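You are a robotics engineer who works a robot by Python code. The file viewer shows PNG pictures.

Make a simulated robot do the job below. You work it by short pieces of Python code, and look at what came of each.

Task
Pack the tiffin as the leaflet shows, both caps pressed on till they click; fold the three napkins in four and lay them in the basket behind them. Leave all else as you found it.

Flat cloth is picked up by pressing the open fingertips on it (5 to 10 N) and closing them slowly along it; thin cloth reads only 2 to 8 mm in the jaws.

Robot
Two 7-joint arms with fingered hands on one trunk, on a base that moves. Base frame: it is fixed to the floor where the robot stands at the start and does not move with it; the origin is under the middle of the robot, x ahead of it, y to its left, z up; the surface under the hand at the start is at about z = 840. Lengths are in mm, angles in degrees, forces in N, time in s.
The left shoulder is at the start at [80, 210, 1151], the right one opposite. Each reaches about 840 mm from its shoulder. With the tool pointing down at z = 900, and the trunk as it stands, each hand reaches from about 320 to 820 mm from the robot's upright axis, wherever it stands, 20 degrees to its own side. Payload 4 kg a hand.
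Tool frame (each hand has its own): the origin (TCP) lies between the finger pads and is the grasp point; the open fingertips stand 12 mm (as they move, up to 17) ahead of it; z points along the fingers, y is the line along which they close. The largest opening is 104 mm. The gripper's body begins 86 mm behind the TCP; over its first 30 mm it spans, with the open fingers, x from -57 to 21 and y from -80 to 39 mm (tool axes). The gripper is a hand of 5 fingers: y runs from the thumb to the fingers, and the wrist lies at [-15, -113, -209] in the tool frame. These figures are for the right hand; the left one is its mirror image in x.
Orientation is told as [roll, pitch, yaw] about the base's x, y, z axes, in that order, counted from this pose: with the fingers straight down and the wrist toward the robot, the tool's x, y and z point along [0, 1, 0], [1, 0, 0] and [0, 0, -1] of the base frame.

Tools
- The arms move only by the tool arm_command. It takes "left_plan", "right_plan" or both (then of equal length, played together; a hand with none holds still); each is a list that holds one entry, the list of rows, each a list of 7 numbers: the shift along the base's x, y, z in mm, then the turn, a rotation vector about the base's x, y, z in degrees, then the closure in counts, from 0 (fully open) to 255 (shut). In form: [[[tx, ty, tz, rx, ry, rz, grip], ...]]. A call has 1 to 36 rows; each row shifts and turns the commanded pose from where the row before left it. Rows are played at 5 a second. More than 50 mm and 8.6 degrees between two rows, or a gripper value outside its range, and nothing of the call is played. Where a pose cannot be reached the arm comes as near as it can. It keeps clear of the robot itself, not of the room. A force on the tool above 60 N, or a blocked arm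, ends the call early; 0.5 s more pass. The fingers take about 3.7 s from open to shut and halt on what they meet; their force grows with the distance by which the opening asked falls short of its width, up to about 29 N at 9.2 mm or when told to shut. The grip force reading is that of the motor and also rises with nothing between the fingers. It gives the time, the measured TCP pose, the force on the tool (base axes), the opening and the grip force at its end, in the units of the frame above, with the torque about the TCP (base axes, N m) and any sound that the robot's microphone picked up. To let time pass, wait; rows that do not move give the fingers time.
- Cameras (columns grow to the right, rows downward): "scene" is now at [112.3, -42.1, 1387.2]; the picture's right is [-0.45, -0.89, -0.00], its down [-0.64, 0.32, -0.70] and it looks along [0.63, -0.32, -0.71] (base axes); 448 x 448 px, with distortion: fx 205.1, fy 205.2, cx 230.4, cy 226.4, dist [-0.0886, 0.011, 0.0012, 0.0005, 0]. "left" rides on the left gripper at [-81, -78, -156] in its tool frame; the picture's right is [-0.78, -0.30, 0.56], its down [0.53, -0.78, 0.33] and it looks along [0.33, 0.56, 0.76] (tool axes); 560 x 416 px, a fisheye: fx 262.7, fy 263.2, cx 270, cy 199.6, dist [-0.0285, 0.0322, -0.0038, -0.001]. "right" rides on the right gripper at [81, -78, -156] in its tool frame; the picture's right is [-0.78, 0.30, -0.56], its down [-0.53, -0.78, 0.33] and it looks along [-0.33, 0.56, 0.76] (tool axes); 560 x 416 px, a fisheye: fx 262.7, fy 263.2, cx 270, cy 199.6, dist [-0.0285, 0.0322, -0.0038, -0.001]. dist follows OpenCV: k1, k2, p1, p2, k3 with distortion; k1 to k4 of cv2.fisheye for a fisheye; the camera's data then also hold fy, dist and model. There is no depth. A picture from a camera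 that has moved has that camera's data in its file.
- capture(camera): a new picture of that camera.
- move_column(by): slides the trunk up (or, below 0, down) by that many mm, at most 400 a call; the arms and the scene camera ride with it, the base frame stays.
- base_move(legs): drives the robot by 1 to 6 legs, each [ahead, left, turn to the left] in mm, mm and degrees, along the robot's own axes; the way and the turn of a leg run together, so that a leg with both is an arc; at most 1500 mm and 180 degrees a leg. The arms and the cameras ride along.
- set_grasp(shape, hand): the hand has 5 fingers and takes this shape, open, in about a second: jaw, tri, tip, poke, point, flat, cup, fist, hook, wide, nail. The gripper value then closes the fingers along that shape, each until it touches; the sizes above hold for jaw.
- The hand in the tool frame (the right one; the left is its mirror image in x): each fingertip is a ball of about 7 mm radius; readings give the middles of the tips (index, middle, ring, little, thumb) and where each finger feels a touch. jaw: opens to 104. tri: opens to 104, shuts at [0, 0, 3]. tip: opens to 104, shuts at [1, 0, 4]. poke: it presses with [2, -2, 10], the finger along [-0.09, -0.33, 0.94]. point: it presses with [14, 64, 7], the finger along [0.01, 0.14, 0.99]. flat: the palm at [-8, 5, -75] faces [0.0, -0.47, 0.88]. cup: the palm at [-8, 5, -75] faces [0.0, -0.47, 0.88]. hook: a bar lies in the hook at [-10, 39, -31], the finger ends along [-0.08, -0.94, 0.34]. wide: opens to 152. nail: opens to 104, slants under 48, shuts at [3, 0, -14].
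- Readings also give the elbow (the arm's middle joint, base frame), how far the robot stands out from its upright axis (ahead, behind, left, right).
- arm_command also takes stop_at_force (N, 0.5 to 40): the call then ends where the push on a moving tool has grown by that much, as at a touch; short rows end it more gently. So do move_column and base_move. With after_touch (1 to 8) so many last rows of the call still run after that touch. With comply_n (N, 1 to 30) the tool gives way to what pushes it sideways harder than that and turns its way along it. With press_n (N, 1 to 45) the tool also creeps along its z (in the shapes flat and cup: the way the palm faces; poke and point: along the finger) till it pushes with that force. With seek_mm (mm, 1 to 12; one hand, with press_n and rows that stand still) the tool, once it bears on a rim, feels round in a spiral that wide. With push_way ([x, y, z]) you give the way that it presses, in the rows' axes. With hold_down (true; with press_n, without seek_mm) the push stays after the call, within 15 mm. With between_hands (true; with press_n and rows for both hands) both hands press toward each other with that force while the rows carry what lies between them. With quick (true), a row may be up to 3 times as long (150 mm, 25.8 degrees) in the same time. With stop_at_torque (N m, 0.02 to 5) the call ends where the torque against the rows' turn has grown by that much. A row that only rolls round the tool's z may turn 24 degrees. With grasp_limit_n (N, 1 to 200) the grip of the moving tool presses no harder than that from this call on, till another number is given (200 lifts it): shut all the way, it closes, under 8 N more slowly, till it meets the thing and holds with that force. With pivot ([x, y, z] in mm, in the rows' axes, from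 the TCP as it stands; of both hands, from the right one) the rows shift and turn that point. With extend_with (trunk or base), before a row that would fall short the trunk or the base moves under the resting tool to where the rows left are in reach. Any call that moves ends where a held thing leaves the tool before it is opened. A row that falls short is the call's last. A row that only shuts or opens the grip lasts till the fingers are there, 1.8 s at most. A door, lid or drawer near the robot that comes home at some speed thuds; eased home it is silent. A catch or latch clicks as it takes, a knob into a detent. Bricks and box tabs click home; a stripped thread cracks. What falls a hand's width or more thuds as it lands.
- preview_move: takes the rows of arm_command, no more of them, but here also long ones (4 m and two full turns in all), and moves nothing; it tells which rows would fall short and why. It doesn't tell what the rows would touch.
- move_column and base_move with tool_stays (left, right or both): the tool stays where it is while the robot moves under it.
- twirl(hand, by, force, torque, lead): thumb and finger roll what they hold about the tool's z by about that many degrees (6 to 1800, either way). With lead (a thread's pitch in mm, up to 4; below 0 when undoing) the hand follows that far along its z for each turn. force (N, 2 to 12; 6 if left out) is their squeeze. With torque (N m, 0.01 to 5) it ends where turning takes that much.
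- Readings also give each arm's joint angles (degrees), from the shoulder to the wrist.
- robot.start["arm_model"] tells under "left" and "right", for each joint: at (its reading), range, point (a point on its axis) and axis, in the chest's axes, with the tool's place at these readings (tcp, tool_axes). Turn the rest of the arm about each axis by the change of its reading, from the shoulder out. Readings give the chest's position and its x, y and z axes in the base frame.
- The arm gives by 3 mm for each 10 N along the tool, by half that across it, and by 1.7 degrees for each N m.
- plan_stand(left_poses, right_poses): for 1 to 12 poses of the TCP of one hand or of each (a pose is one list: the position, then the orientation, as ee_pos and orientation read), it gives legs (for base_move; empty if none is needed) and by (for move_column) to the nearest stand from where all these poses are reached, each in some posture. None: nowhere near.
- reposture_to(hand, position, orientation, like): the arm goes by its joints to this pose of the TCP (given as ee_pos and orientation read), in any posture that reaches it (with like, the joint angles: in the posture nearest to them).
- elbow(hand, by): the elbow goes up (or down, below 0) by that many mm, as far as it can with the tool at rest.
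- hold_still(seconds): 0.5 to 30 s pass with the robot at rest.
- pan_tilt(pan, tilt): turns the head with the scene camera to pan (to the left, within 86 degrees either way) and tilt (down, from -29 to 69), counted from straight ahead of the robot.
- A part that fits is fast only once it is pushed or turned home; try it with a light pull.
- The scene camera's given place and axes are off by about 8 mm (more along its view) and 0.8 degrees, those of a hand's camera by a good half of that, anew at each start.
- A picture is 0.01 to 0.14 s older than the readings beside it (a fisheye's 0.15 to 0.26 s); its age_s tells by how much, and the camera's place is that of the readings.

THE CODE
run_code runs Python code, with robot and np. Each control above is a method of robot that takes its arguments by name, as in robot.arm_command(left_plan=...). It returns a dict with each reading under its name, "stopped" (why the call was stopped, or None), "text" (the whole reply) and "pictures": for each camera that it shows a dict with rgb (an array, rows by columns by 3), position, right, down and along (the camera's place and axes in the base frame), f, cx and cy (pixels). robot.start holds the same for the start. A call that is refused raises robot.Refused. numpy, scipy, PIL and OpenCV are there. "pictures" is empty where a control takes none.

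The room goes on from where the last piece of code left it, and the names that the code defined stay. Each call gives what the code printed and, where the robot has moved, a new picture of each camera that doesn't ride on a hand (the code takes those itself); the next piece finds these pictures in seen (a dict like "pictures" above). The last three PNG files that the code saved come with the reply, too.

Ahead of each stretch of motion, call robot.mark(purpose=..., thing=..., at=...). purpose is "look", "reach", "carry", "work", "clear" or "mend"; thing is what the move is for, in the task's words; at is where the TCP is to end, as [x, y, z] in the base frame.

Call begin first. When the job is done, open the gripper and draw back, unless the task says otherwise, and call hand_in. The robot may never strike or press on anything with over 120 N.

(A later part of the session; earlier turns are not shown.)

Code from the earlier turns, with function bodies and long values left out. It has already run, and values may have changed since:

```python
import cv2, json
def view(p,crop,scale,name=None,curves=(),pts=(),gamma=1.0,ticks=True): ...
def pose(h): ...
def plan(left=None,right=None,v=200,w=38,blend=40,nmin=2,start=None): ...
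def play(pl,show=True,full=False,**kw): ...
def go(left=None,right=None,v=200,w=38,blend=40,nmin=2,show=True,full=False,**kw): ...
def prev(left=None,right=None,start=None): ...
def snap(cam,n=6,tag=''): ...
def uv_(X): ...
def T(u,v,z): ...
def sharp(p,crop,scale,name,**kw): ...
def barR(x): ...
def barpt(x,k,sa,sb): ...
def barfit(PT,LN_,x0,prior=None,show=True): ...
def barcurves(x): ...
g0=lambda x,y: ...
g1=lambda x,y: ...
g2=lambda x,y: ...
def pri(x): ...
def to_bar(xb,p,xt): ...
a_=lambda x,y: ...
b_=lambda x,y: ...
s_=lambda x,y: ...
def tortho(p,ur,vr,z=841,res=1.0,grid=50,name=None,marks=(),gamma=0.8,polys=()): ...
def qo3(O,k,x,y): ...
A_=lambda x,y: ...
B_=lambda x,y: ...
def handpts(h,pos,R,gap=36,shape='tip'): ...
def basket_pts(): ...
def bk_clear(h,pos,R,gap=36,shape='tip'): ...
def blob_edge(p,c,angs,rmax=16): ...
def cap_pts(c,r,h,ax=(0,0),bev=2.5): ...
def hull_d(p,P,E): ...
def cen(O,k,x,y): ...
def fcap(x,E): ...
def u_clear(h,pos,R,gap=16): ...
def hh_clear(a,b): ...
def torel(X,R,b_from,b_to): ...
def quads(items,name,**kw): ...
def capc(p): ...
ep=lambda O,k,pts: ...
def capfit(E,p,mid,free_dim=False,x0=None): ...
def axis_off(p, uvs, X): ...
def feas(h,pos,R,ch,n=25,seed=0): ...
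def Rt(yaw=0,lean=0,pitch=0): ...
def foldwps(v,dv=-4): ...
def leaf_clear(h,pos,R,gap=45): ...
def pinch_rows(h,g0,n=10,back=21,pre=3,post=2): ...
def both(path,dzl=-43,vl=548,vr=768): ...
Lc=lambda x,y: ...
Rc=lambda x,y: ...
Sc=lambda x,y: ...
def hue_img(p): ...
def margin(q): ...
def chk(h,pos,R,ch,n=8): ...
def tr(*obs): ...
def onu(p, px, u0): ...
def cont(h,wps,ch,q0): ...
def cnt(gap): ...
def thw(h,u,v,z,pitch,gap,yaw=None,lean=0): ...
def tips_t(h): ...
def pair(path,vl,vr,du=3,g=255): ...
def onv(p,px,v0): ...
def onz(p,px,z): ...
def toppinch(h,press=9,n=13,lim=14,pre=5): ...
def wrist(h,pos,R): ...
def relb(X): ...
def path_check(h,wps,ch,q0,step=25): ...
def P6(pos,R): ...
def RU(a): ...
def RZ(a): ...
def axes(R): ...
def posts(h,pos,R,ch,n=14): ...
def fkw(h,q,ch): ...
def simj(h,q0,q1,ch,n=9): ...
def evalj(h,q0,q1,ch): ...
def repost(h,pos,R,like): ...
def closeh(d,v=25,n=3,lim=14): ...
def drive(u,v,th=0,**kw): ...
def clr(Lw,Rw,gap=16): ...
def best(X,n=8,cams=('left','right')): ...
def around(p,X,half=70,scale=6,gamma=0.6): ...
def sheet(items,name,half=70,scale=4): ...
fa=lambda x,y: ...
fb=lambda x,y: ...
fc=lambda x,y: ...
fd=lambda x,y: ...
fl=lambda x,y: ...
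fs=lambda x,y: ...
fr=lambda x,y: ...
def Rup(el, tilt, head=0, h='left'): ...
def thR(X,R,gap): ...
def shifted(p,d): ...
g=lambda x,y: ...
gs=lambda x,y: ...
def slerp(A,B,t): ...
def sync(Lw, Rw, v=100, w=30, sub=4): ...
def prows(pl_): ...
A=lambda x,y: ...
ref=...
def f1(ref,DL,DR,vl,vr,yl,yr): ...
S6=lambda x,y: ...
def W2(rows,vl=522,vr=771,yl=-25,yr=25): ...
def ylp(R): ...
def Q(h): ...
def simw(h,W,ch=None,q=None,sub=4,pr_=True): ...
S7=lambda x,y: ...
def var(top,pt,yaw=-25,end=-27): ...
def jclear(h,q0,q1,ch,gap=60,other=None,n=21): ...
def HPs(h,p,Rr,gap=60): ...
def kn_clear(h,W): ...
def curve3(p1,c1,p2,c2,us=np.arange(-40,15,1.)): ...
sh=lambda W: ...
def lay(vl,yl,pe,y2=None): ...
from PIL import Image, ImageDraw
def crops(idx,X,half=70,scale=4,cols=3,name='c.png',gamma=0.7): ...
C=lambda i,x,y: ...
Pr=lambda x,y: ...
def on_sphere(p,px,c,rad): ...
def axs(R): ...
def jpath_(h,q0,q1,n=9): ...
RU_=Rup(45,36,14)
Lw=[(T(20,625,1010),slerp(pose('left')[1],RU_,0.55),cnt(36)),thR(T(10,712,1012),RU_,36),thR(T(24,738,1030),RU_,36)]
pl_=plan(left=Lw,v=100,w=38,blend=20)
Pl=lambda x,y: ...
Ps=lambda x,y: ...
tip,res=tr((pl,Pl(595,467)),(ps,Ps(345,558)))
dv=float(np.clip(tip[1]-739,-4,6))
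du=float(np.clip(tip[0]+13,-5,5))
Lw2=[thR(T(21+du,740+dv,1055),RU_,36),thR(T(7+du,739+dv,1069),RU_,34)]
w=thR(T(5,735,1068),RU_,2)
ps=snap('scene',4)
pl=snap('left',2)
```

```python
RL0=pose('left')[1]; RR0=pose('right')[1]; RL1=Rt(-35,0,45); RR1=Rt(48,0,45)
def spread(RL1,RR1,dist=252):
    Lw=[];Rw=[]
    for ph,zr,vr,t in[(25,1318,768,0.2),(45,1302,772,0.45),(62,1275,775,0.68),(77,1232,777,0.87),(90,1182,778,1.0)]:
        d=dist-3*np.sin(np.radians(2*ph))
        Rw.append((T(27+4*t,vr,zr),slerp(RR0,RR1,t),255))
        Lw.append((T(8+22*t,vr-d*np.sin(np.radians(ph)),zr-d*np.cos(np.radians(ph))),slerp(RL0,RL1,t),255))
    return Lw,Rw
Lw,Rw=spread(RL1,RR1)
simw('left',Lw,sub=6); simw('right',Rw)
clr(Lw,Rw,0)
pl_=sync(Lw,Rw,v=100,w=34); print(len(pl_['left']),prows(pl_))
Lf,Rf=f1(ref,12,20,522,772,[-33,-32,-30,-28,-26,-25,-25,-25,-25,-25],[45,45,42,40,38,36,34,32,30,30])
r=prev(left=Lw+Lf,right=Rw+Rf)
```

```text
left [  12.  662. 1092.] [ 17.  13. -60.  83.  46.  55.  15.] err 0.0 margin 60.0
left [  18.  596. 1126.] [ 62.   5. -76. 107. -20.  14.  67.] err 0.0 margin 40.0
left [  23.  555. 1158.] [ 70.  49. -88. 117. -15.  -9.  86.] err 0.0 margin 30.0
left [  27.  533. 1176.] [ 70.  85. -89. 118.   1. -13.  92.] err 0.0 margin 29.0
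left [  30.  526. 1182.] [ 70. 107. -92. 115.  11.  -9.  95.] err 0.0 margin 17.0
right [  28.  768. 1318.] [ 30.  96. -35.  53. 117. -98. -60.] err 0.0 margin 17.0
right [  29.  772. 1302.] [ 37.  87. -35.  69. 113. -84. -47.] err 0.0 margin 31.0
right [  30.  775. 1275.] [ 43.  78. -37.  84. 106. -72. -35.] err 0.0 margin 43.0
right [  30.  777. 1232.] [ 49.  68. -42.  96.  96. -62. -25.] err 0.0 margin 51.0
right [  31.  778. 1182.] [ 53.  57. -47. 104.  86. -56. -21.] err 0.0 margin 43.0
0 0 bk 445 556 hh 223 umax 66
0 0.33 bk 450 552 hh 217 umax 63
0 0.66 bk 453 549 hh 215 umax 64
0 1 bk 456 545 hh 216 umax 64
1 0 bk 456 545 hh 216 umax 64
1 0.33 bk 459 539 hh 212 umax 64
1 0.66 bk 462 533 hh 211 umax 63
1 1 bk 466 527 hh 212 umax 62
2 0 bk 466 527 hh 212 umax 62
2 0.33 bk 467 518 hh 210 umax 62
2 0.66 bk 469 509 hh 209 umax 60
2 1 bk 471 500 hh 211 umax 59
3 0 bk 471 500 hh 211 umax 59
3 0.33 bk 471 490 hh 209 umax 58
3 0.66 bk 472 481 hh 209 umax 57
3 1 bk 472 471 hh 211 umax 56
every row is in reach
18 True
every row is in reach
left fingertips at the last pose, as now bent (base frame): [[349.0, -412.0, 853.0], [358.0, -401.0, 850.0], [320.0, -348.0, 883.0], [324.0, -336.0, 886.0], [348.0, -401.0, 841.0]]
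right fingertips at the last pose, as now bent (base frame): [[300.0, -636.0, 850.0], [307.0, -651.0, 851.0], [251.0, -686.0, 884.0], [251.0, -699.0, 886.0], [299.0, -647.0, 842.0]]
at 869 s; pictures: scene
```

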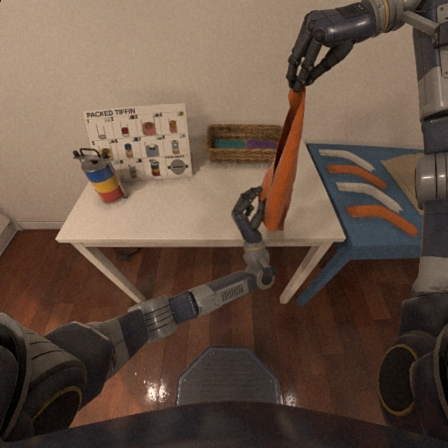

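```python
res=[]
for ex in(0.6,0.8,1.0,1.3):
    for dy in(-25,-12,0,12,25):
        L2=[]
        for w,t in zip(Lw,[0.2,0.45,0.68,0.87,1.0]):
            tt=t**ex; L2.append((w[0],RZ(dy*np.sin(np.pi*tt))@slerp(RL0,RL1,tt),255))
        o_=simw('left',L2,sub=5,pr_=False)
        qs=np.array([x[0] for x in o_]); res.append((ex,dy,L2))
        print(ex,dy,np.round(qs[2]),np.round(qs[-1]),round(max(float(x[1]) for x in o_),1))
```

```text
0.6 -25 [ 68.  77. -92. 107.  19.  11.  72.] [ 70. 104. -90. 115.  25. -10.  79.] 0.0
0.6 -12 [ 69.  69. -89. 114.  24.  -3.  60.] [ 70. 101. -88. 115.  36. -12.  66.] 0.0
0.6 0 [ 68.  60. -85. 119.  14. -16.  62.] [ 70. 101. -88. 115.  36. -12.  66.] 0.0
0.6 12 [ 65.  69. -93. 123. 162.  30. -82.] [ 69. 113. -95. 115. 162.  10. -52.] 0.0
0.6 25 [ 61.  63. -91. 125. 162.  44. -91.] [ 69. 113. -95. 115. 162.  10. -51.] 0.5
0.8 -25 [ 68.  73. -92. 104.  17.  17.  75.] [ 70. 105. -90. 115.  23. -10.  82.] 0.0
0.8 -12 [ 70.  64. -89. 112.  18.   2.  64.] [ 70. 103. -89. 115.  31. -11.  73.] 0.0
0.8 0 [ 69.  55. -87. 118.  -3. -12.  76.] [ 70. 105. -90. 115.  21. -10.  84.] 0.0
0.8 12 [ 32.  15. -36. 122.  34. -34.   1.] [ 39.  46. -34. 115.  55. -65.  -5.] 0.0
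0.8 25 [  56.   31.  -77.  125.  162.   37. -120.] [ 69. 113. -95. 115. 162.  10. -52.] 0.1
1.0 -25 [ 68.  68. -92. 101.  15.  22.  77.] [ 70. 106. -91. 115.  20. -10.  85.] 0.0
1.0 -12 [ 70.  58. -89. 110.  12.   5.  69.] [ 70. 104. -90. 115.  25. -10.  79.] 0.0
1.0 0 [ 70.  49. -88. 117. -15.  -9.  85.] [ 70. 107. -92. 115.  12.  -9.  94.] 0.0
1.0 12 [ 40.  13. -47. 122.  29. -25.   7.] [ 47.  51. -44. 115.  58. -59.   0.] 0.0
1.0 25 [  35.   11.  -51.  124.  162.   27. -137.] [ 69. 113. -95. 115. 162.  10. -52.] 0.4
1.3 -25 [ 67.  61. -90.  98.  11.  26.  81.] [ 70. 106. -91. 115.  15. -10.  91.] 0.0
1.3 -12 [ 70.  50. -87. 108.   6.  10.  74.] [ 70. 106. -91. 115.  19. -10.  86.] 0.0
1.3 0 [ 70.  37. -86. 115. -23.  -4.  88.] [ 70. 108. -92. 115.   7.  -9. 100.] 0.0
1.3 12 [ 56.  12. -67. 120.  12. -13.  27.] [ 64.  73. -69. 115.  62. -36.  18.] 0.0
1.3 25 [  25.    5.  -43.  121.  136.   20. -113.] [ 69. 113. -95. 115. 162.  10. -52.] 0.1
at 869 s; pictures: none, as the robot has not moved
```

```python
import inspect
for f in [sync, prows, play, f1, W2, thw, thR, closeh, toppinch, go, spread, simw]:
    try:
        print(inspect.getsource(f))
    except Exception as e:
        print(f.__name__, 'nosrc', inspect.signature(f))
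print(pose('left'), pose('right'))
print([(r[0], r[1], len(r[2])) for r in res])
print(len(Lw), len(Rw))
```

```text
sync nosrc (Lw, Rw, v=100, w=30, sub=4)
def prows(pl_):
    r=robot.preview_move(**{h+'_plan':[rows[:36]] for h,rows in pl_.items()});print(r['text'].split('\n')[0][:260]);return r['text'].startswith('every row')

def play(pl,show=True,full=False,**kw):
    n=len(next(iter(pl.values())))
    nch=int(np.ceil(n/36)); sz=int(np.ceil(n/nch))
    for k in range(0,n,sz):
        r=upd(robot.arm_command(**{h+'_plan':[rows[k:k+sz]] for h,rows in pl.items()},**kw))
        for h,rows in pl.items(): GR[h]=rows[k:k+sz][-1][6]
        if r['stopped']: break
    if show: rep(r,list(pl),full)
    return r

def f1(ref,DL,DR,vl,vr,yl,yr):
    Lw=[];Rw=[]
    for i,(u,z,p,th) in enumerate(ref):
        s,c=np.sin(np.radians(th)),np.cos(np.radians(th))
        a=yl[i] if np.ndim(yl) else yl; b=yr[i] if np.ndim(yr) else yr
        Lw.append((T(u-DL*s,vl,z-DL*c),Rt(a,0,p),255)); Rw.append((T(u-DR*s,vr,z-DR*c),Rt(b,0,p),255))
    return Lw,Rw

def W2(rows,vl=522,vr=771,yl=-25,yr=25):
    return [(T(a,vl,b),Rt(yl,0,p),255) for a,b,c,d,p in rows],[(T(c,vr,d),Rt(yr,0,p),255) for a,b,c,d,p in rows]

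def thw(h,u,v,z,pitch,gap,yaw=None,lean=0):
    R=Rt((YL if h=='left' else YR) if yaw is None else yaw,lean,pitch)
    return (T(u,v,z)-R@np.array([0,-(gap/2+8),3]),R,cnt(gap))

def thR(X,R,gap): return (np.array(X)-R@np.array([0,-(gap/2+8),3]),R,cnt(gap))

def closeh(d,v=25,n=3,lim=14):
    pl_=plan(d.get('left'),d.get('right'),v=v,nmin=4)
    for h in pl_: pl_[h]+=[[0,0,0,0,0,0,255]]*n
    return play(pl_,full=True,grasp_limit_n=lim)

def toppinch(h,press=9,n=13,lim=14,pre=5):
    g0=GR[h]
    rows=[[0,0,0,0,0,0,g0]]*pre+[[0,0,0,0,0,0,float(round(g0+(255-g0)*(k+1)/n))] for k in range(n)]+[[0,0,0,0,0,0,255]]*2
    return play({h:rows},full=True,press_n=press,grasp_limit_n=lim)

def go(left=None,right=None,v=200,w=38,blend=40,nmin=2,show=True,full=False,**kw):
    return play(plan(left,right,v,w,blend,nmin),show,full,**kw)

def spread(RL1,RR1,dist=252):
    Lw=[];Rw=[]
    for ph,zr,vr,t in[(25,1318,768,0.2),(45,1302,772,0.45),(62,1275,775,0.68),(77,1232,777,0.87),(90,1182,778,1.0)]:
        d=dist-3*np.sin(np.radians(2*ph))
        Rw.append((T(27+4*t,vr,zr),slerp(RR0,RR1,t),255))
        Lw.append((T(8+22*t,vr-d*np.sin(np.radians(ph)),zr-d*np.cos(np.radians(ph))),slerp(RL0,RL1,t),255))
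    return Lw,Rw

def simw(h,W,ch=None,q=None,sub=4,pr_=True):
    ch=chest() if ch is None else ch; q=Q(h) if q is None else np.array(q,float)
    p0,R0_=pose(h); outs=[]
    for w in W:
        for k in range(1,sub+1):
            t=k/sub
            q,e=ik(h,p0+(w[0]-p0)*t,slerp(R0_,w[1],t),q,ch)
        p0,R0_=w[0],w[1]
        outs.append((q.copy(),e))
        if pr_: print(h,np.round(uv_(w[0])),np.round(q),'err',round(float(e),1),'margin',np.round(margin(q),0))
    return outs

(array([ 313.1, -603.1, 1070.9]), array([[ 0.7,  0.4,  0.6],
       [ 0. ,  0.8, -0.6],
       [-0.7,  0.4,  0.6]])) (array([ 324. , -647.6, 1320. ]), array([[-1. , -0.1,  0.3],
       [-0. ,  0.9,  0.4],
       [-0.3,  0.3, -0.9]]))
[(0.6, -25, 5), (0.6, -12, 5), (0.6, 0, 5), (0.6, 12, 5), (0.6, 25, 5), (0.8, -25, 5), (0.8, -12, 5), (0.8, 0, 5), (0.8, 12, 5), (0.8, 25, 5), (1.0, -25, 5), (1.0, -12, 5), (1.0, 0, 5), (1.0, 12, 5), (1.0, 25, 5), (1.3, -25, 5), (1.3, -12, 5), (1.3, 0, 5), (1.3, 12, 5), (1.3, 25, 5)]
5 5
at 869 s; pictures: none, as the robot has not moved
```

```python
L2=[r[2] for r in res if r[0]==1.0 and r[1]==12][0]
_=simw('left',L2); _=simw('right',Rw)
pl_=sync(L2,Rw,v=100,w=34); print({h:len(v) for h,v in pl_.items()}); prows(pl_)
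print(ref)
```

```text
left [  12.  662. 1092.] [  9.  15. -57.  81.  52.  62.   5.] err 0.0 margin 53.0
left [  18.  596. 1126.] [ 33.  -0. -53. 108.  33.  15.   1.] err 0.0 margin 39.0
left [  23.  555. 1158.] [ 41.  13. -47. 122.  29. -25.   7.] err 0.0 margin 25.0
left [  27.  533. 1176.] [ 47.  36. -45. 121.  45. -49.   5.] err 0.0 margin 26.0
left [  30.  526. 1182.] [ 48.  51. -44. 115.  58. -58.   1.] err 0.0 margin 32.0
right [  28.  768. 1318.] [ 30.  96. -35.  53. 117. -98. -60.] err 0.0 margin 17.0
right [  29.  772. 1302.] [ 37.  87. -35.  69. 113. -84. -47.] err 0.0 margin 31.0
right [  30.  775. 1275.] [ 43.  78. -37.  84. 106. -72. -35.] err 0.0 margin 43.0
right [  30.  777. 1232.] [ 49.  68. -42.  96.  96. -62. -25.] err 0.0 margin 51.0
right [  31.  778. 1182.] [ 53.  57. -47. 104.  86. -56. -21.] err 0.0 margin 43.0
{'left': 18, 'right': 18}
every row is in reach
[(-44, 1145, 45, 0), (-40, 1103, 45, 0), (20, 1099, 45, 5), (83, 1073, 43, 15), (132, 1060, 40, 25), (137, 1020, 38, 15), (124, 991, 38, 0), (52, 939, 42, -35), (-2, 885, 52, -65), (-18, 853, 57, -88)]
at 869 s; pictures: scene
```

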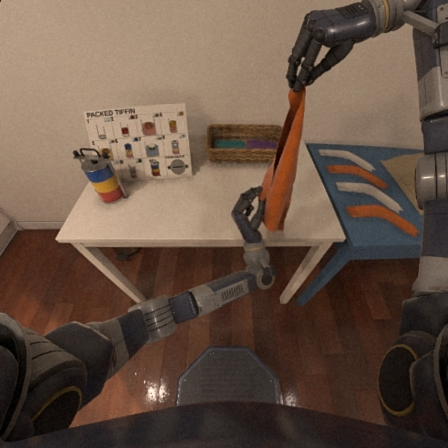

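```python
robot.mark(purpose='work',thing='orange napkin: spread it by two corners',at=[float(x) for x in L2[-1][0]])
r=play(pl_,full=True)
print(Q('left'),Q('right'))
ps=snap('scene',6); view(ps,(90,20,400,330),3,'a.png',gamma=0.8)
pL=snap('left',4); pR=snap('right',4)
Image.fromarray(np.hstack([view(pL,(0,0,560,416),1.5,gamma=0.7),view(pR,(0,0,560,416),1.5,gamma=0.7)])).save('b.png')
```

```text
> left joints allow a turn about the tool's z of: [190.0, -80.0]
  > right joints allow a turn about the tool's z of: [160.0, -170.0]
left pos [383.6, -415.5, 1182.1] ori [-0.2, -44.4, -48.0] F [-0.7, 3.3, 2.0] T [0.06, 0.3, -0.18] gap 0.0 gf 13.9
   tips [[-7.1, 2.3, 3.9], [6.6, 0.6, 5.5], [25.2, -4.6, -65.1], [37.1, -5.8, -71.4], [-0.3, -12.0, 3.5]] 
    q [47.7, 51.4, -44.2, 115.7, 57.4, -59.3, 1.5] elbow [137.0, -85.0, 1014.0]
right pos [326.8, -658.5, 1181.8] ori [0.2, -45.1, 34.5] F [0.3, 2.1, 2.3] T [-0.2, 0.27, 0.04] gap 0.0 gf 14.3
   tips [[9.3, -0.4, 3.0], [-6.7, 0.9, 4.4], [-24.7, -5.0, -65.6], [-37.3, -4.8, -69.7], [-0.1, -10.2, 3.7]] 
    q [53.5, 57.3, -48.3, 104.8, 86.2, -54.5, -19.8] elbow [-60.0, -863.0, 1039.0]
t 874.1 base [-168.8, -409.0, -13.6] chest [-166.6, -408.7, 1211.9]
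[ 47.7  51.4 -44.2 115.7  57.4 -59.3   1.5] [ 53.5  57.3 -48.3 104.8  86.2 -54.5 -19.8]
at 881 s; pictures: scene, a.png, b.png
```

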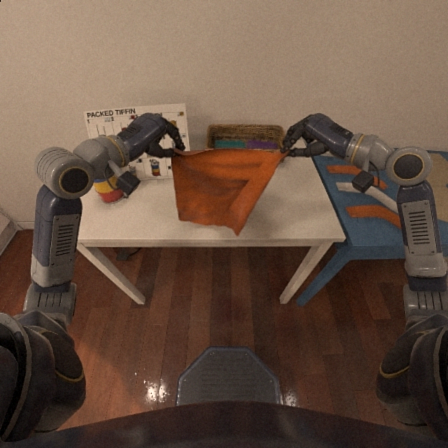

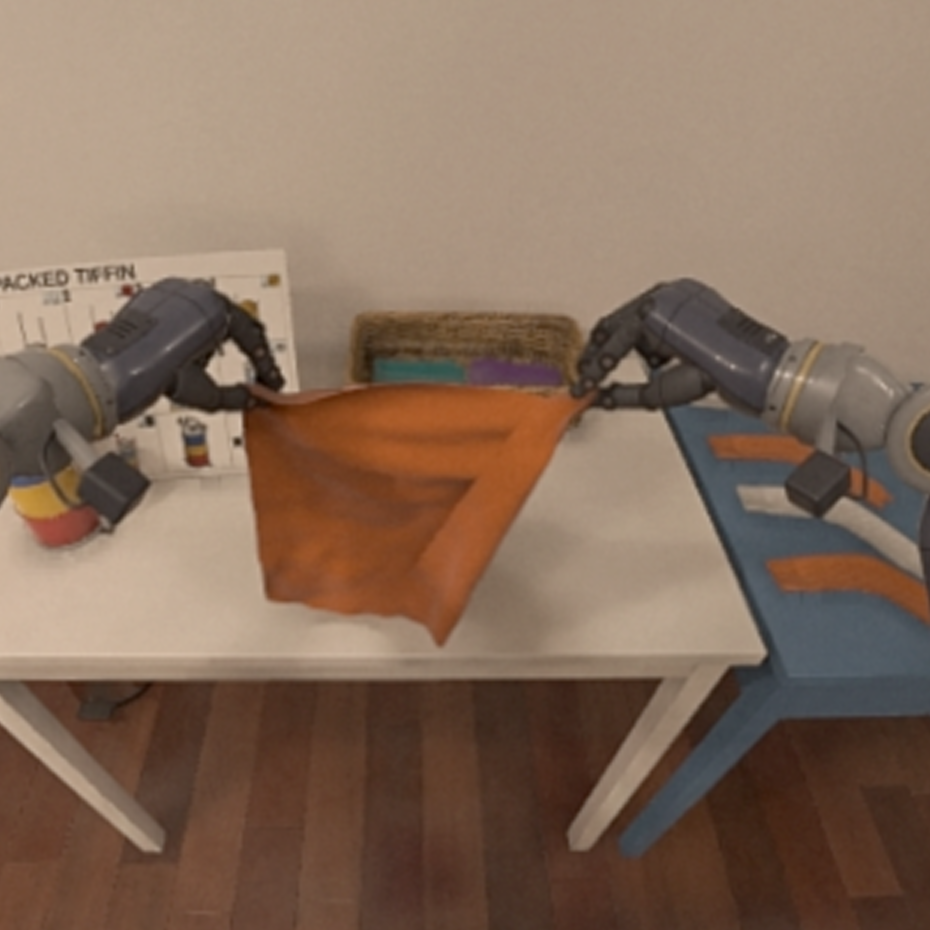

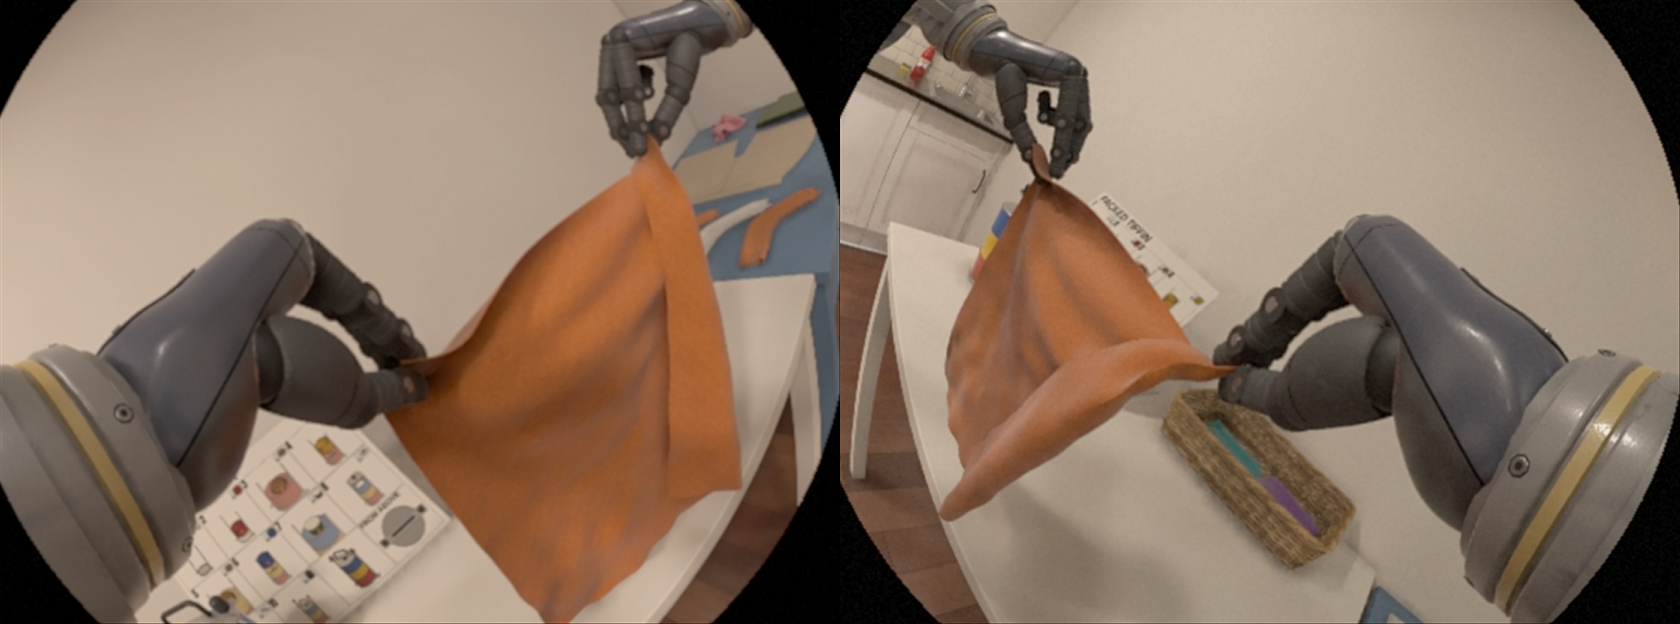

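```python
ps=snap('scene',10); pL=snap('left',8); pR=snap('right',8)
view(pL,(360,40,540,360),4,'a.png',gamma=0.7)
view(pR,(50,80,310,360),4.5,'b.png',gamma=0.7)
view(ps,(160,120,320,250),7,'c.png',gamma=0.7)
```

```text
at 896 s; pictures: a.png, b.png, c.png
```

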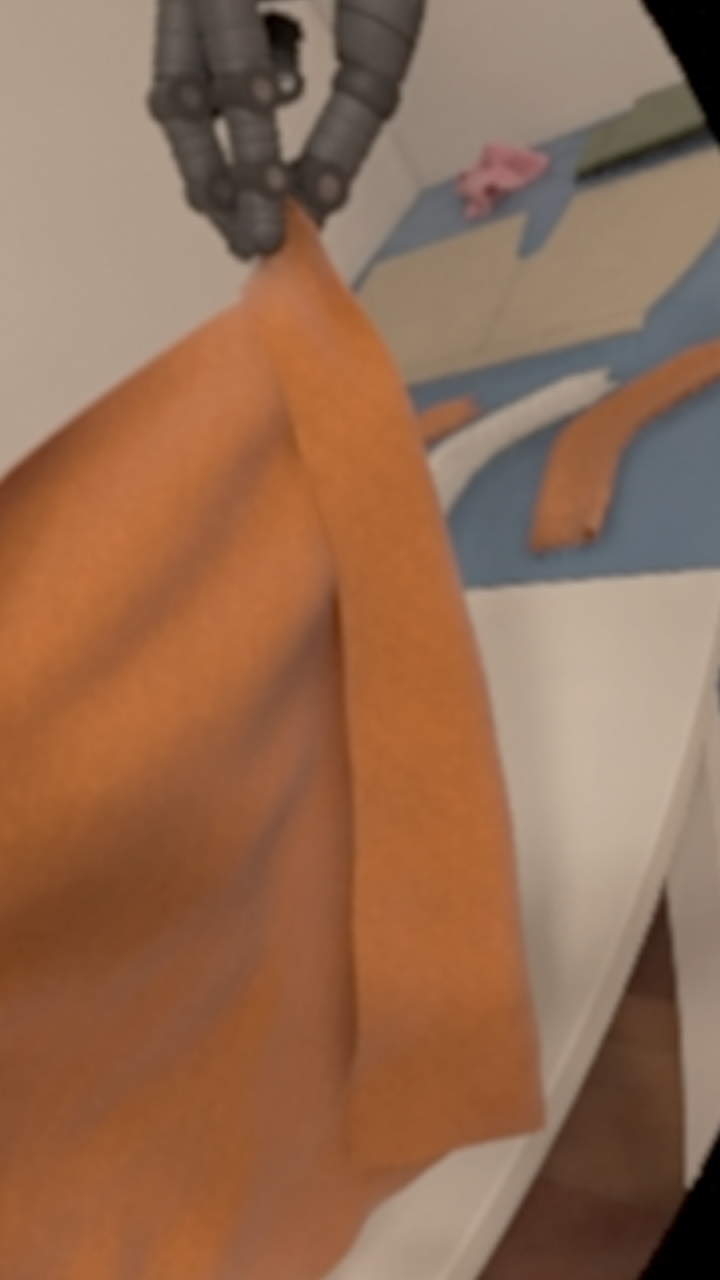

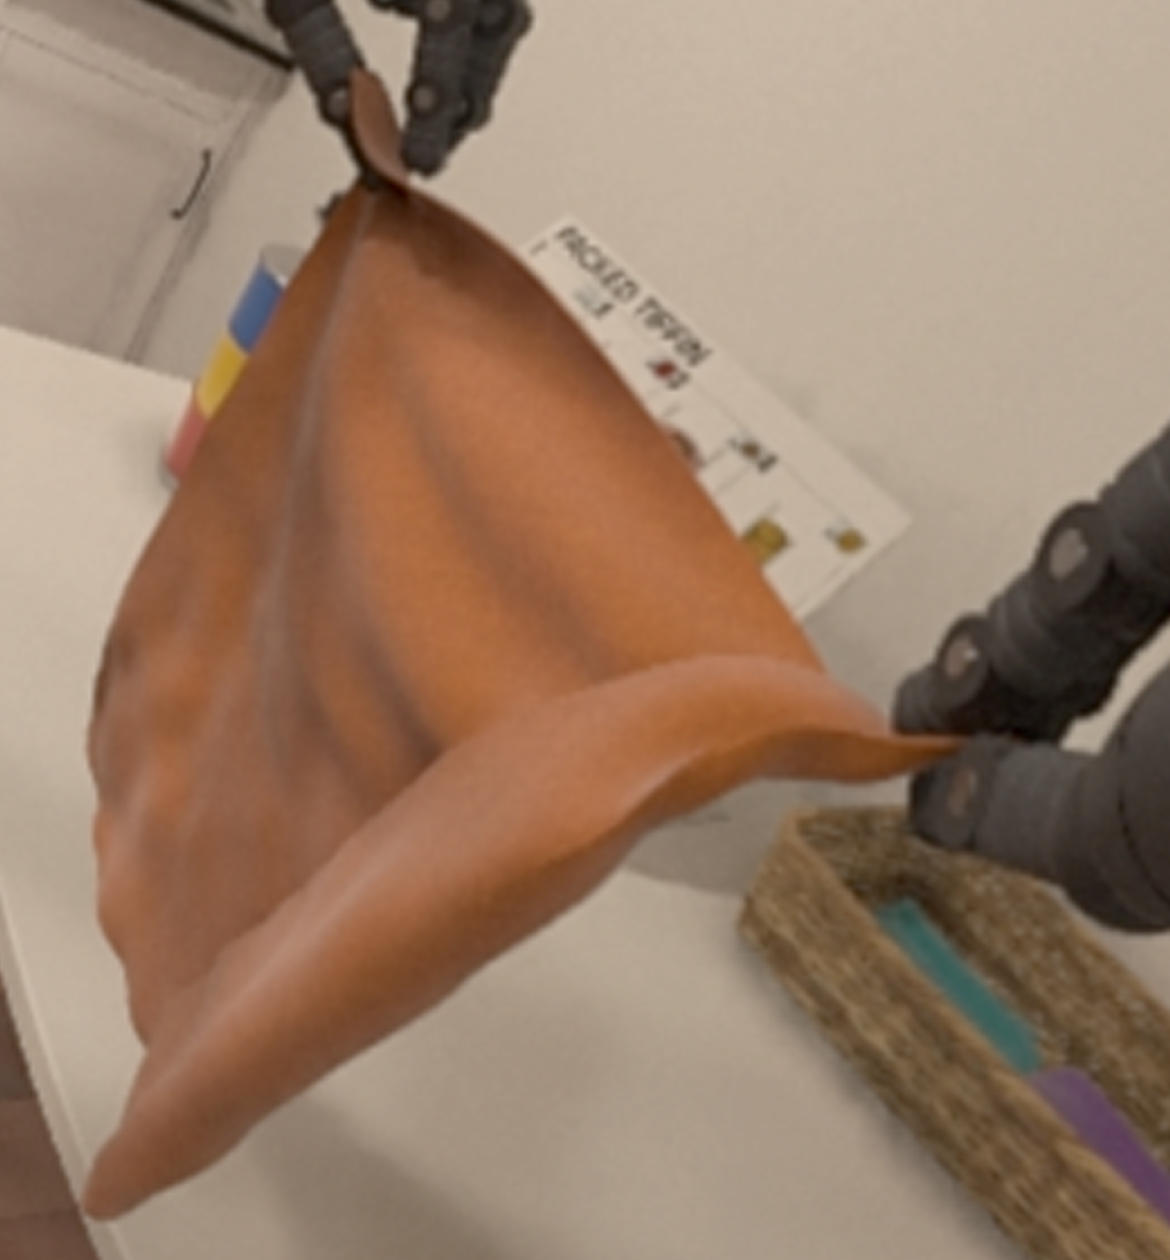

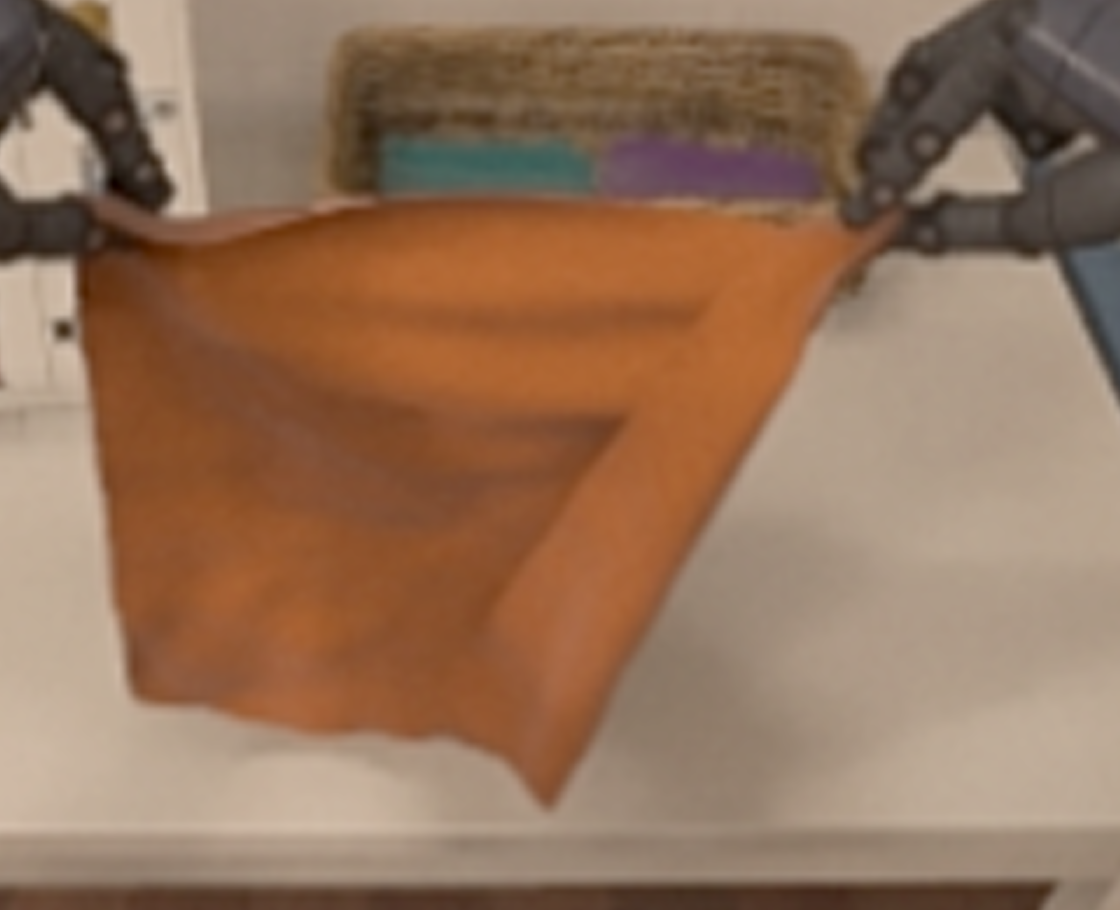

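```python
print('BR',tr((ps,(238.6,235.4)),(pL,(496.3,322.5)),(pR,(72.2,350))))
print('BL',tr((ps,(179.3,219.6)),(pR,(70,245.6))))
print('notch',tr((ps,(160+500/7,120+760/7)),(pL,(360+440/4,40+1152/4)),(pR,(50+145/4.5,80+1045/4.5))))
cL=[(360+x/4,40+y/4) for x,y in [(300,205),(350,295),(390,345),(430,470),(470,620),(505,780),(530,950),(545,1130)]]
cS=[(160+x/7,120+y/7) for x,y in [(895,220),(820,315),(780,395),(700,525),(620,680),(550,808)]]
print('right boundary',curve3(pL,cL,ps,cS))
cL2=[(360+x/4,40+y/4) for x,y in [(285,400),(335,570),(345,720),(355,870),(355,1050),(350,1165)]]
cS2=[(160+x/7,120+y/7) for x,y in [(730,270),(700,320),(635,420),(570,500),(490,620),(480,660),(460,740)]]
print('left boundary',curve3(pL,cL2,ps,cS2))
view(pL,(420,260,520,370),8,'a.png',gamma=0.9)
def enh(p,crop,scale,name):
    im=view(p,crop,scale).astype(np.float32); g=im[...,0]*0.6+im[...,1]*0.4
    g=cv2.GaussianBlur(g,(0,0),scale*0.5); lo,hi=np.percentile(g,[2,70])
    g=np.clip((g-lo)/(hi-lo),0,1); Image.fromarray((255*g).astype(np.uint8)).save(name)
enh(pL,(400,70,520,360),4,'b.png'); enh(pR,(50,200,290,360),5,'c.png')
```

```text
BR (array([-17.2, 680.1, 893.3]), [array([0.4, 0.7]), array([-2.4, -1.1]), array([-1.5, -0.6])])
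BL (array([ 42.5, 477.6, 898.5]), [array([0.2, 0.8]), array([ 1.2, -1. ])])
notch (array([ -0.3, 648.6, 923.2]), [array([-1.9, -2.2]), array([-0.2, -2.5]), array([-4.4,  5. ])])
right boundary [(array([  12.,  774., 1183.]), np.float64(0.1)), (array([  -0.,  756., 1158.]), np.float64(0.6)), (array([  -8.,  749., 1144.]), np.float64(0.0)), (array([ -10.,  738., 1111.]), np.float64(0.9)), (array([ -11.,  726., 1071.]), np.float64(0.9)), (array([ -14.,  712., 1024.]), np.float64(0.0)), (array([-19., 696., 968.]), np.float64(0.9)), (array([-22., 677., 902.]), np.float64(3.3))]
left boundary [(array([  12.,  718., 1148.]), np.float64(0.3)), (array([   8.,  700., 1107.]), np.float64(0.2)), (array([  12.,  683., 1071.]), np.float64(0.6)), (array([  14.,  667., 1031.]), np.float64(1.0)), (array([ 22., 647., 968.]), np.float64(0.3)), (array([ 38., 640., 901.]), np.float64(0.3))]
at 896 s; pictures: a.png, b.png, c.png
```

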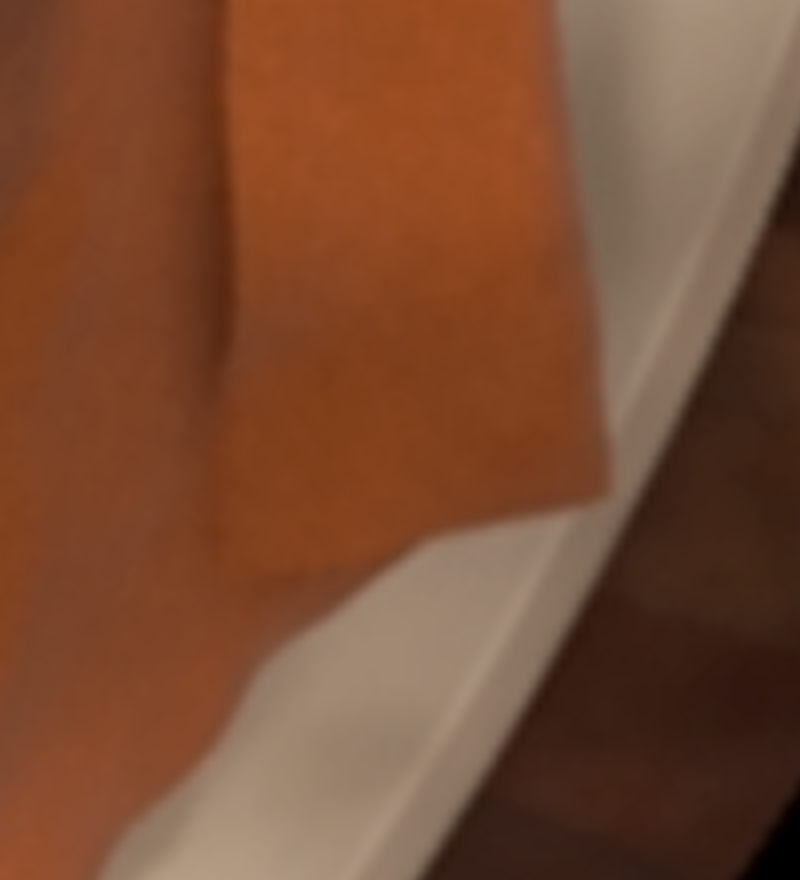

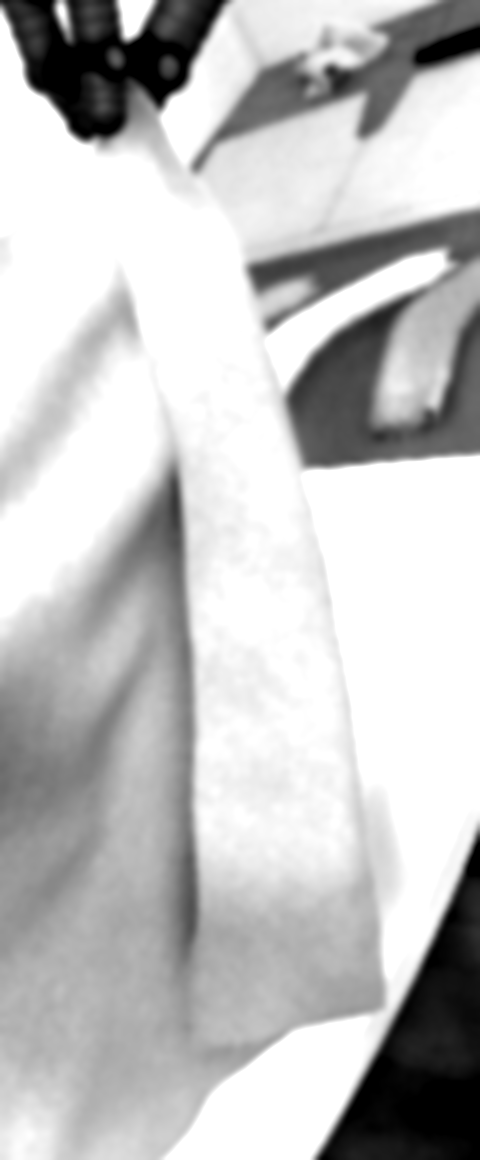

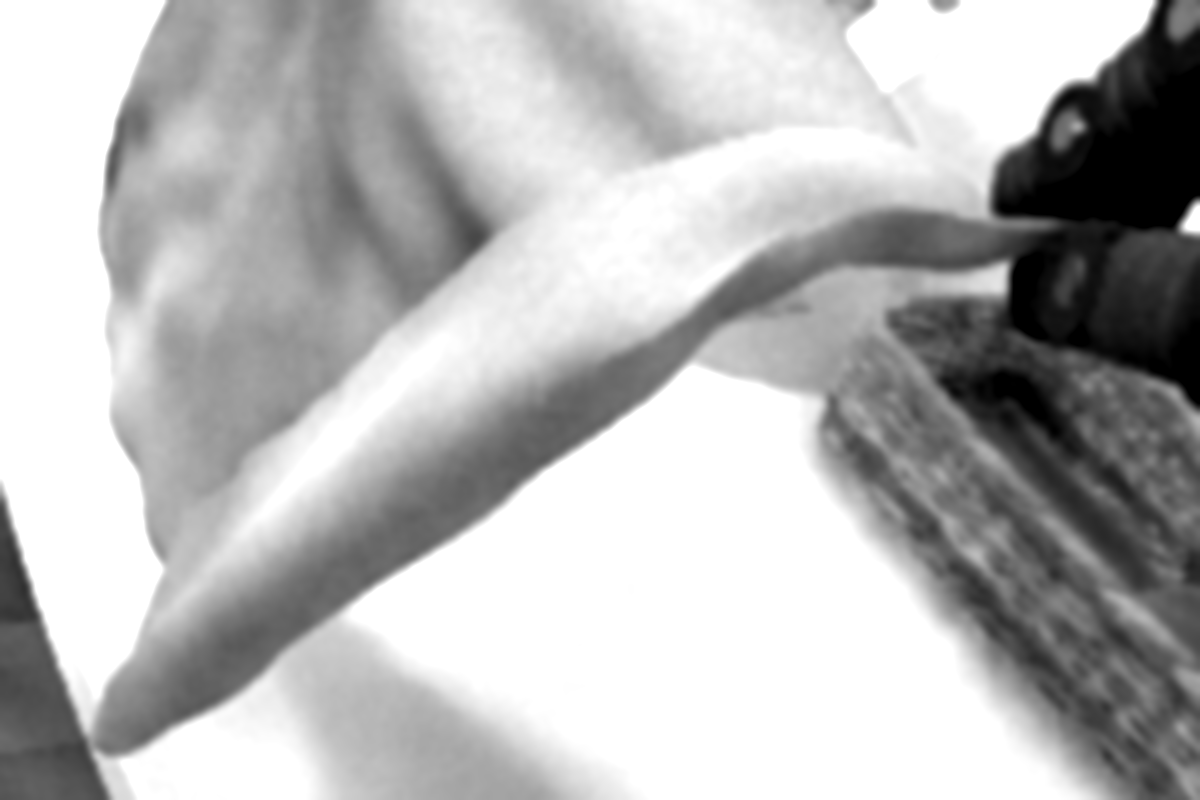

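```python
view(pL,(240,80,460,300),5,'a.png',gamma=0.8)
cR=[(50+x/4.5,80+y/4.5) for x,y in [(358,70),(352,130),(405,185),(470,220),(520,260),(570,312),(620,372),(670,440),(720,510),(775,590),(825,670)]]
cS=[(160+x/7,120+y/7) for x,y in [(90,200),(130,212),(190,222),(260,212),(330,201),(420,197),(500,198),(580,200),(650,205),(720,214),(790,225),(850,228)]]
o=curve3(pR,cR,ps,cS); 
for x in o: print(x)
print(np.round(uv_(pR['position'])),np.round(uv_(pL['position'])),np.round(uv_(ps['position'])))
print(np.round(tips_t('left')),np.round(tips_t('right')))
```

```text
(array([ -12.,  555., 1198.]), np.float64(0.6))
(array([   2.,  548., 1186.]), np.float64(5.6))
(array([  24.,  547., 1175.]), np.float64(0.8))
(array([  25.,  586., 1182.]), np.float64(0.0))
(array([  26.,  613., 1184.]), np.float64(0.3))
(array([  23.,  644., 1186.]), np.float64(0.2))
(array([  26.,  666., 1184.]), np.float64(0.1))
(array([  32.,  683., 1180.]), np.float64(0.1))
(array([  34.,  703., 1177.]), np.float64(0.1))
(array([  36.,  723., 1174.]), np.float64(0.0))
(array([  44.,  737., 1167.]), np.float64(0.2))
[-138.  844. 1238.] [-156.  500. 1236.] [-397.  642. 1445.]
[[  29.  535. 1181.]
 [  37.  524. 1179.]
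 [   4.  478. 1225.]
 [   7.  465. 1229.]
 [  25.  524. 1171.]] [[  25.  769. 1179.]
 [  38.  778. 1179.]
 [  16.  830. 1224.]
 [  24.  841. 1228.]
 [  28.  780. 1172.]]
at 896 s; pictures: a.png
```

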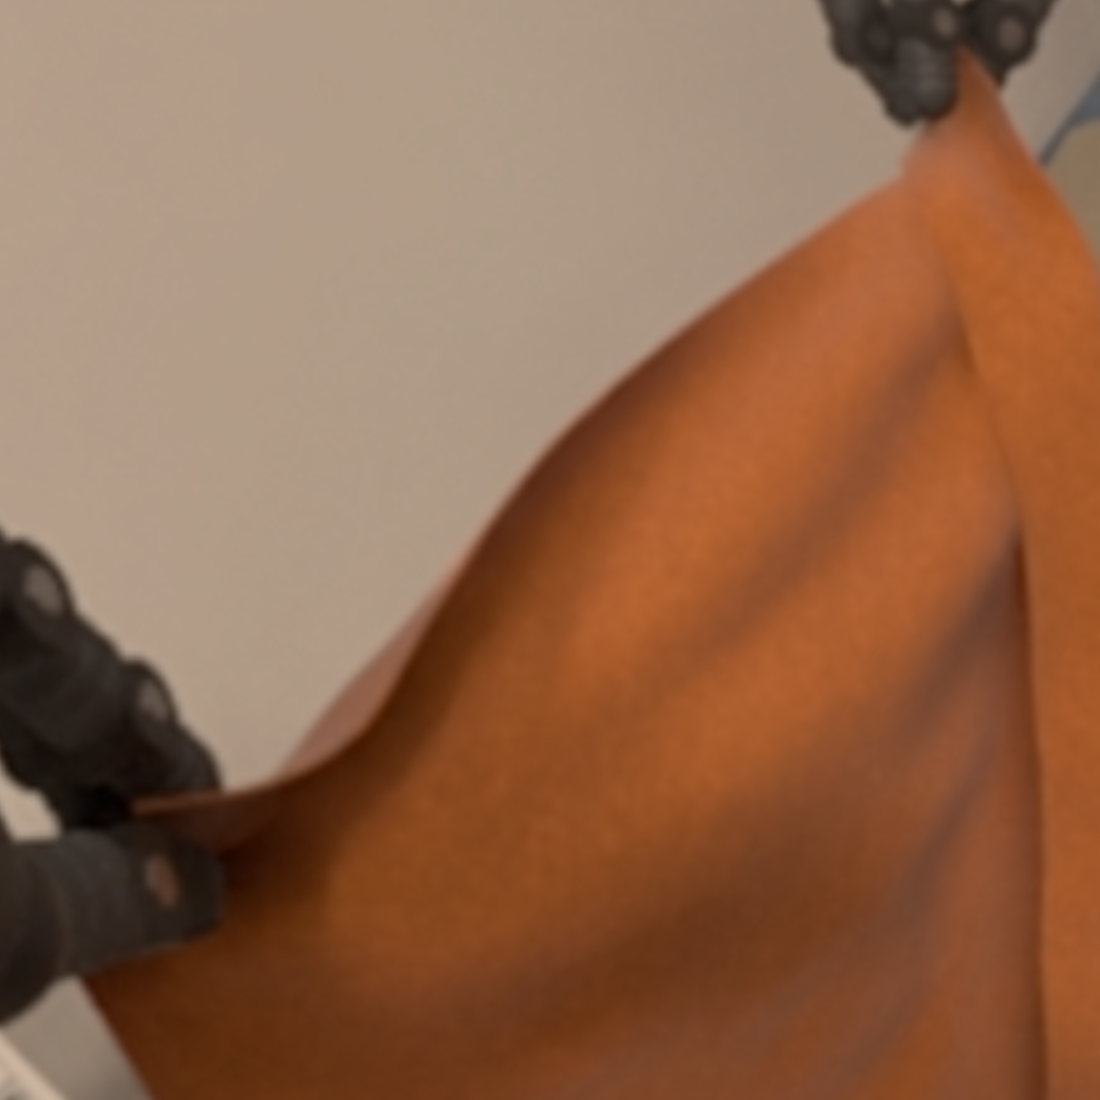

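```python
for yaw,lean,pit in [(50,0,85),(50,0,95),(45,-15,85),(45,15,85),(55,0,75)]:
    R=Rt(yaw,lean,pit)
    ax=lambda d:np.round([np.dot(d,T(1,0,0)-T(0,0,0)),-np.dot(d,T(0,1,0)-T(0,0,0)),d[2]],2)
    print(yaw,lean,pit,'top',ax((R[:,0]+R[:,2])/1.414),'side',ax((R[:,0]-R[:,2])/1.414))
    _=simw('right',[(T(-5,780,1172),slerp(pose('right')[1],R,0.5),255),(T(-30,782,1162),R,255)])
```

```text
50 0 85 top [-0.1  1.  -0.1] side [-1.  -0.1  0.1]
right [  -5.  780. 1172.] [ 59.  32. -47. 111.  99. -49. -47.] err 0.0 margin 36.0
right [ -30.  782. 1162.] [ 58.  13. -42. 107. 121. -54. -79.] err 0.0 margin 40.0
50 0 95 top [-0.1  1.   0.1] side [-1.  -0.1 -0.1]
right [  -5.  780. 1172.] [ 58.  28. -45. 110. 104. -48. -55.] err 0.0 margin 37.0
right [ -30.  782. 1162.] [ 52.  10. -39. 102. 135. -56. -94.] err 0.0 margin 29.0
45 -15 85 top [ 0.3  1.  -0.1] side [-1.   0.3  0. ]
right [  -5.  780. 1172.] [ 63.  28. -53. 119.  83. -41. -38.] err 0.0 margin 28.0
right [ -30.  782. 1162.] [ 69.  -4. -54. 119. 105. -41. -86.] err 0.0 margin 28.0
45 15 85 top [-0.3  1.  -0. ] side [-1.  -0.3  0.1]
right [  -5.  780. 1172.] [ 57.  34. -45. 106. 105. -53. -49.] err 0.0 margin 41.0
right [ -30.  782. 1162.] [ 53.  20. -39. 100. 128. -61. -76.] err 0.0 margin 36.0
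55 0 75 top [-0.2  1.  -0.2] side [-1.  -0.1  0.2]
right [  -5.  780. 1172.] [ 59.  38. -47. 109.  98. -52. -41.] err 0.0 margin 38.0
right [ -30.  782. 1162.] [ 59.  22. -43. 107. 115. -57. -65.] err 0.0 margin 40.0
at 896 s; pictures: none, as the robot has not moved
```

```python
R=Rt(52,5,90)
Rw=[(T(-5,780,1174),slerp(pose('right')[1],R,0.55),255),(T(-30,782,1165),R,255)]
Lw=[(T(-5,525,1174),Rt(-33,0,45),255),(T(-30,525,1165),Rt(-30,0,45),255)]
pl_=sync(Lw,Rw,v=100,w=36)
if prows(pl_):
    robot.mark(purpose='work',thing='orange napkin: bring it to the table edge, smoothing out the pleat',at=[float(x) for x in Rw[-1][0]])
    r=play(pl_,full=True)
def look3():
    global ps,pL,pR
    ps=snap('scene',8); pL=snap('left',5); pR=snap('right',5)
    view(ps,(130,110,350,310),4.5,'a.png',gamma=0.8)
    Image.fromarray(np.hstack([view(pL,(0,0,560,416),1.5,gamma=0.7),view(pR,(0,0,560,416),1.5,gamma=0.7)])).save('b.png')
look3()
```

```text
every row is in reach
  > left joints allow a turn about the tool's z of: [220.0, -70.0]
  > right joints allow a turn about the tool's z of: [190.0, -140.0]
left pos [325.5, -399.1, 1164.5] ori [-0.1, -45.2, -43.1] F [-0.7, 3.3, 1.8] T [0.08, 0.38, -0.14] gap 0.0 gf 14.3
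   tips [[-7.1, 2.3, 3.9], [6.6, 0.6, 5.5], [25.2, -4.6, -65.1], [37.1, -5.8, -71.4], [-0.3, -12.0, 3.5]] 
    q [53.2, 40.7, -46.9, 131.4, 47.3, -65.1, 7.1] elbow [91.0, -93.0, 976.0]
right pos [266.1, -649.9, 1165.2] ori [-83.5, -89.8, 126.8] F [2.5, 2.7, 0.3] T [0.08, -0.22, 0.24] gap 0.0 gf 14.1
   tips [[8.4, -1.7, 3.6], [-6.7, 0.2, 3.2], [-24.7, -5.0, -65.6], [-37.3, -4.8, -69.7], [-0.7, -9.6, 3.6]] 
    q [50.1, 15.4, -36.0, 100.4, 130.6, -59.7, -83.4] elbow [-123.0, -694.0, 919.0]
t 901.5 base [-168.8, -409.0, -13.6] chest [-167.1, -408.3, 1211.9]
at 905 s; pictures: scene, a.png, b.png
```

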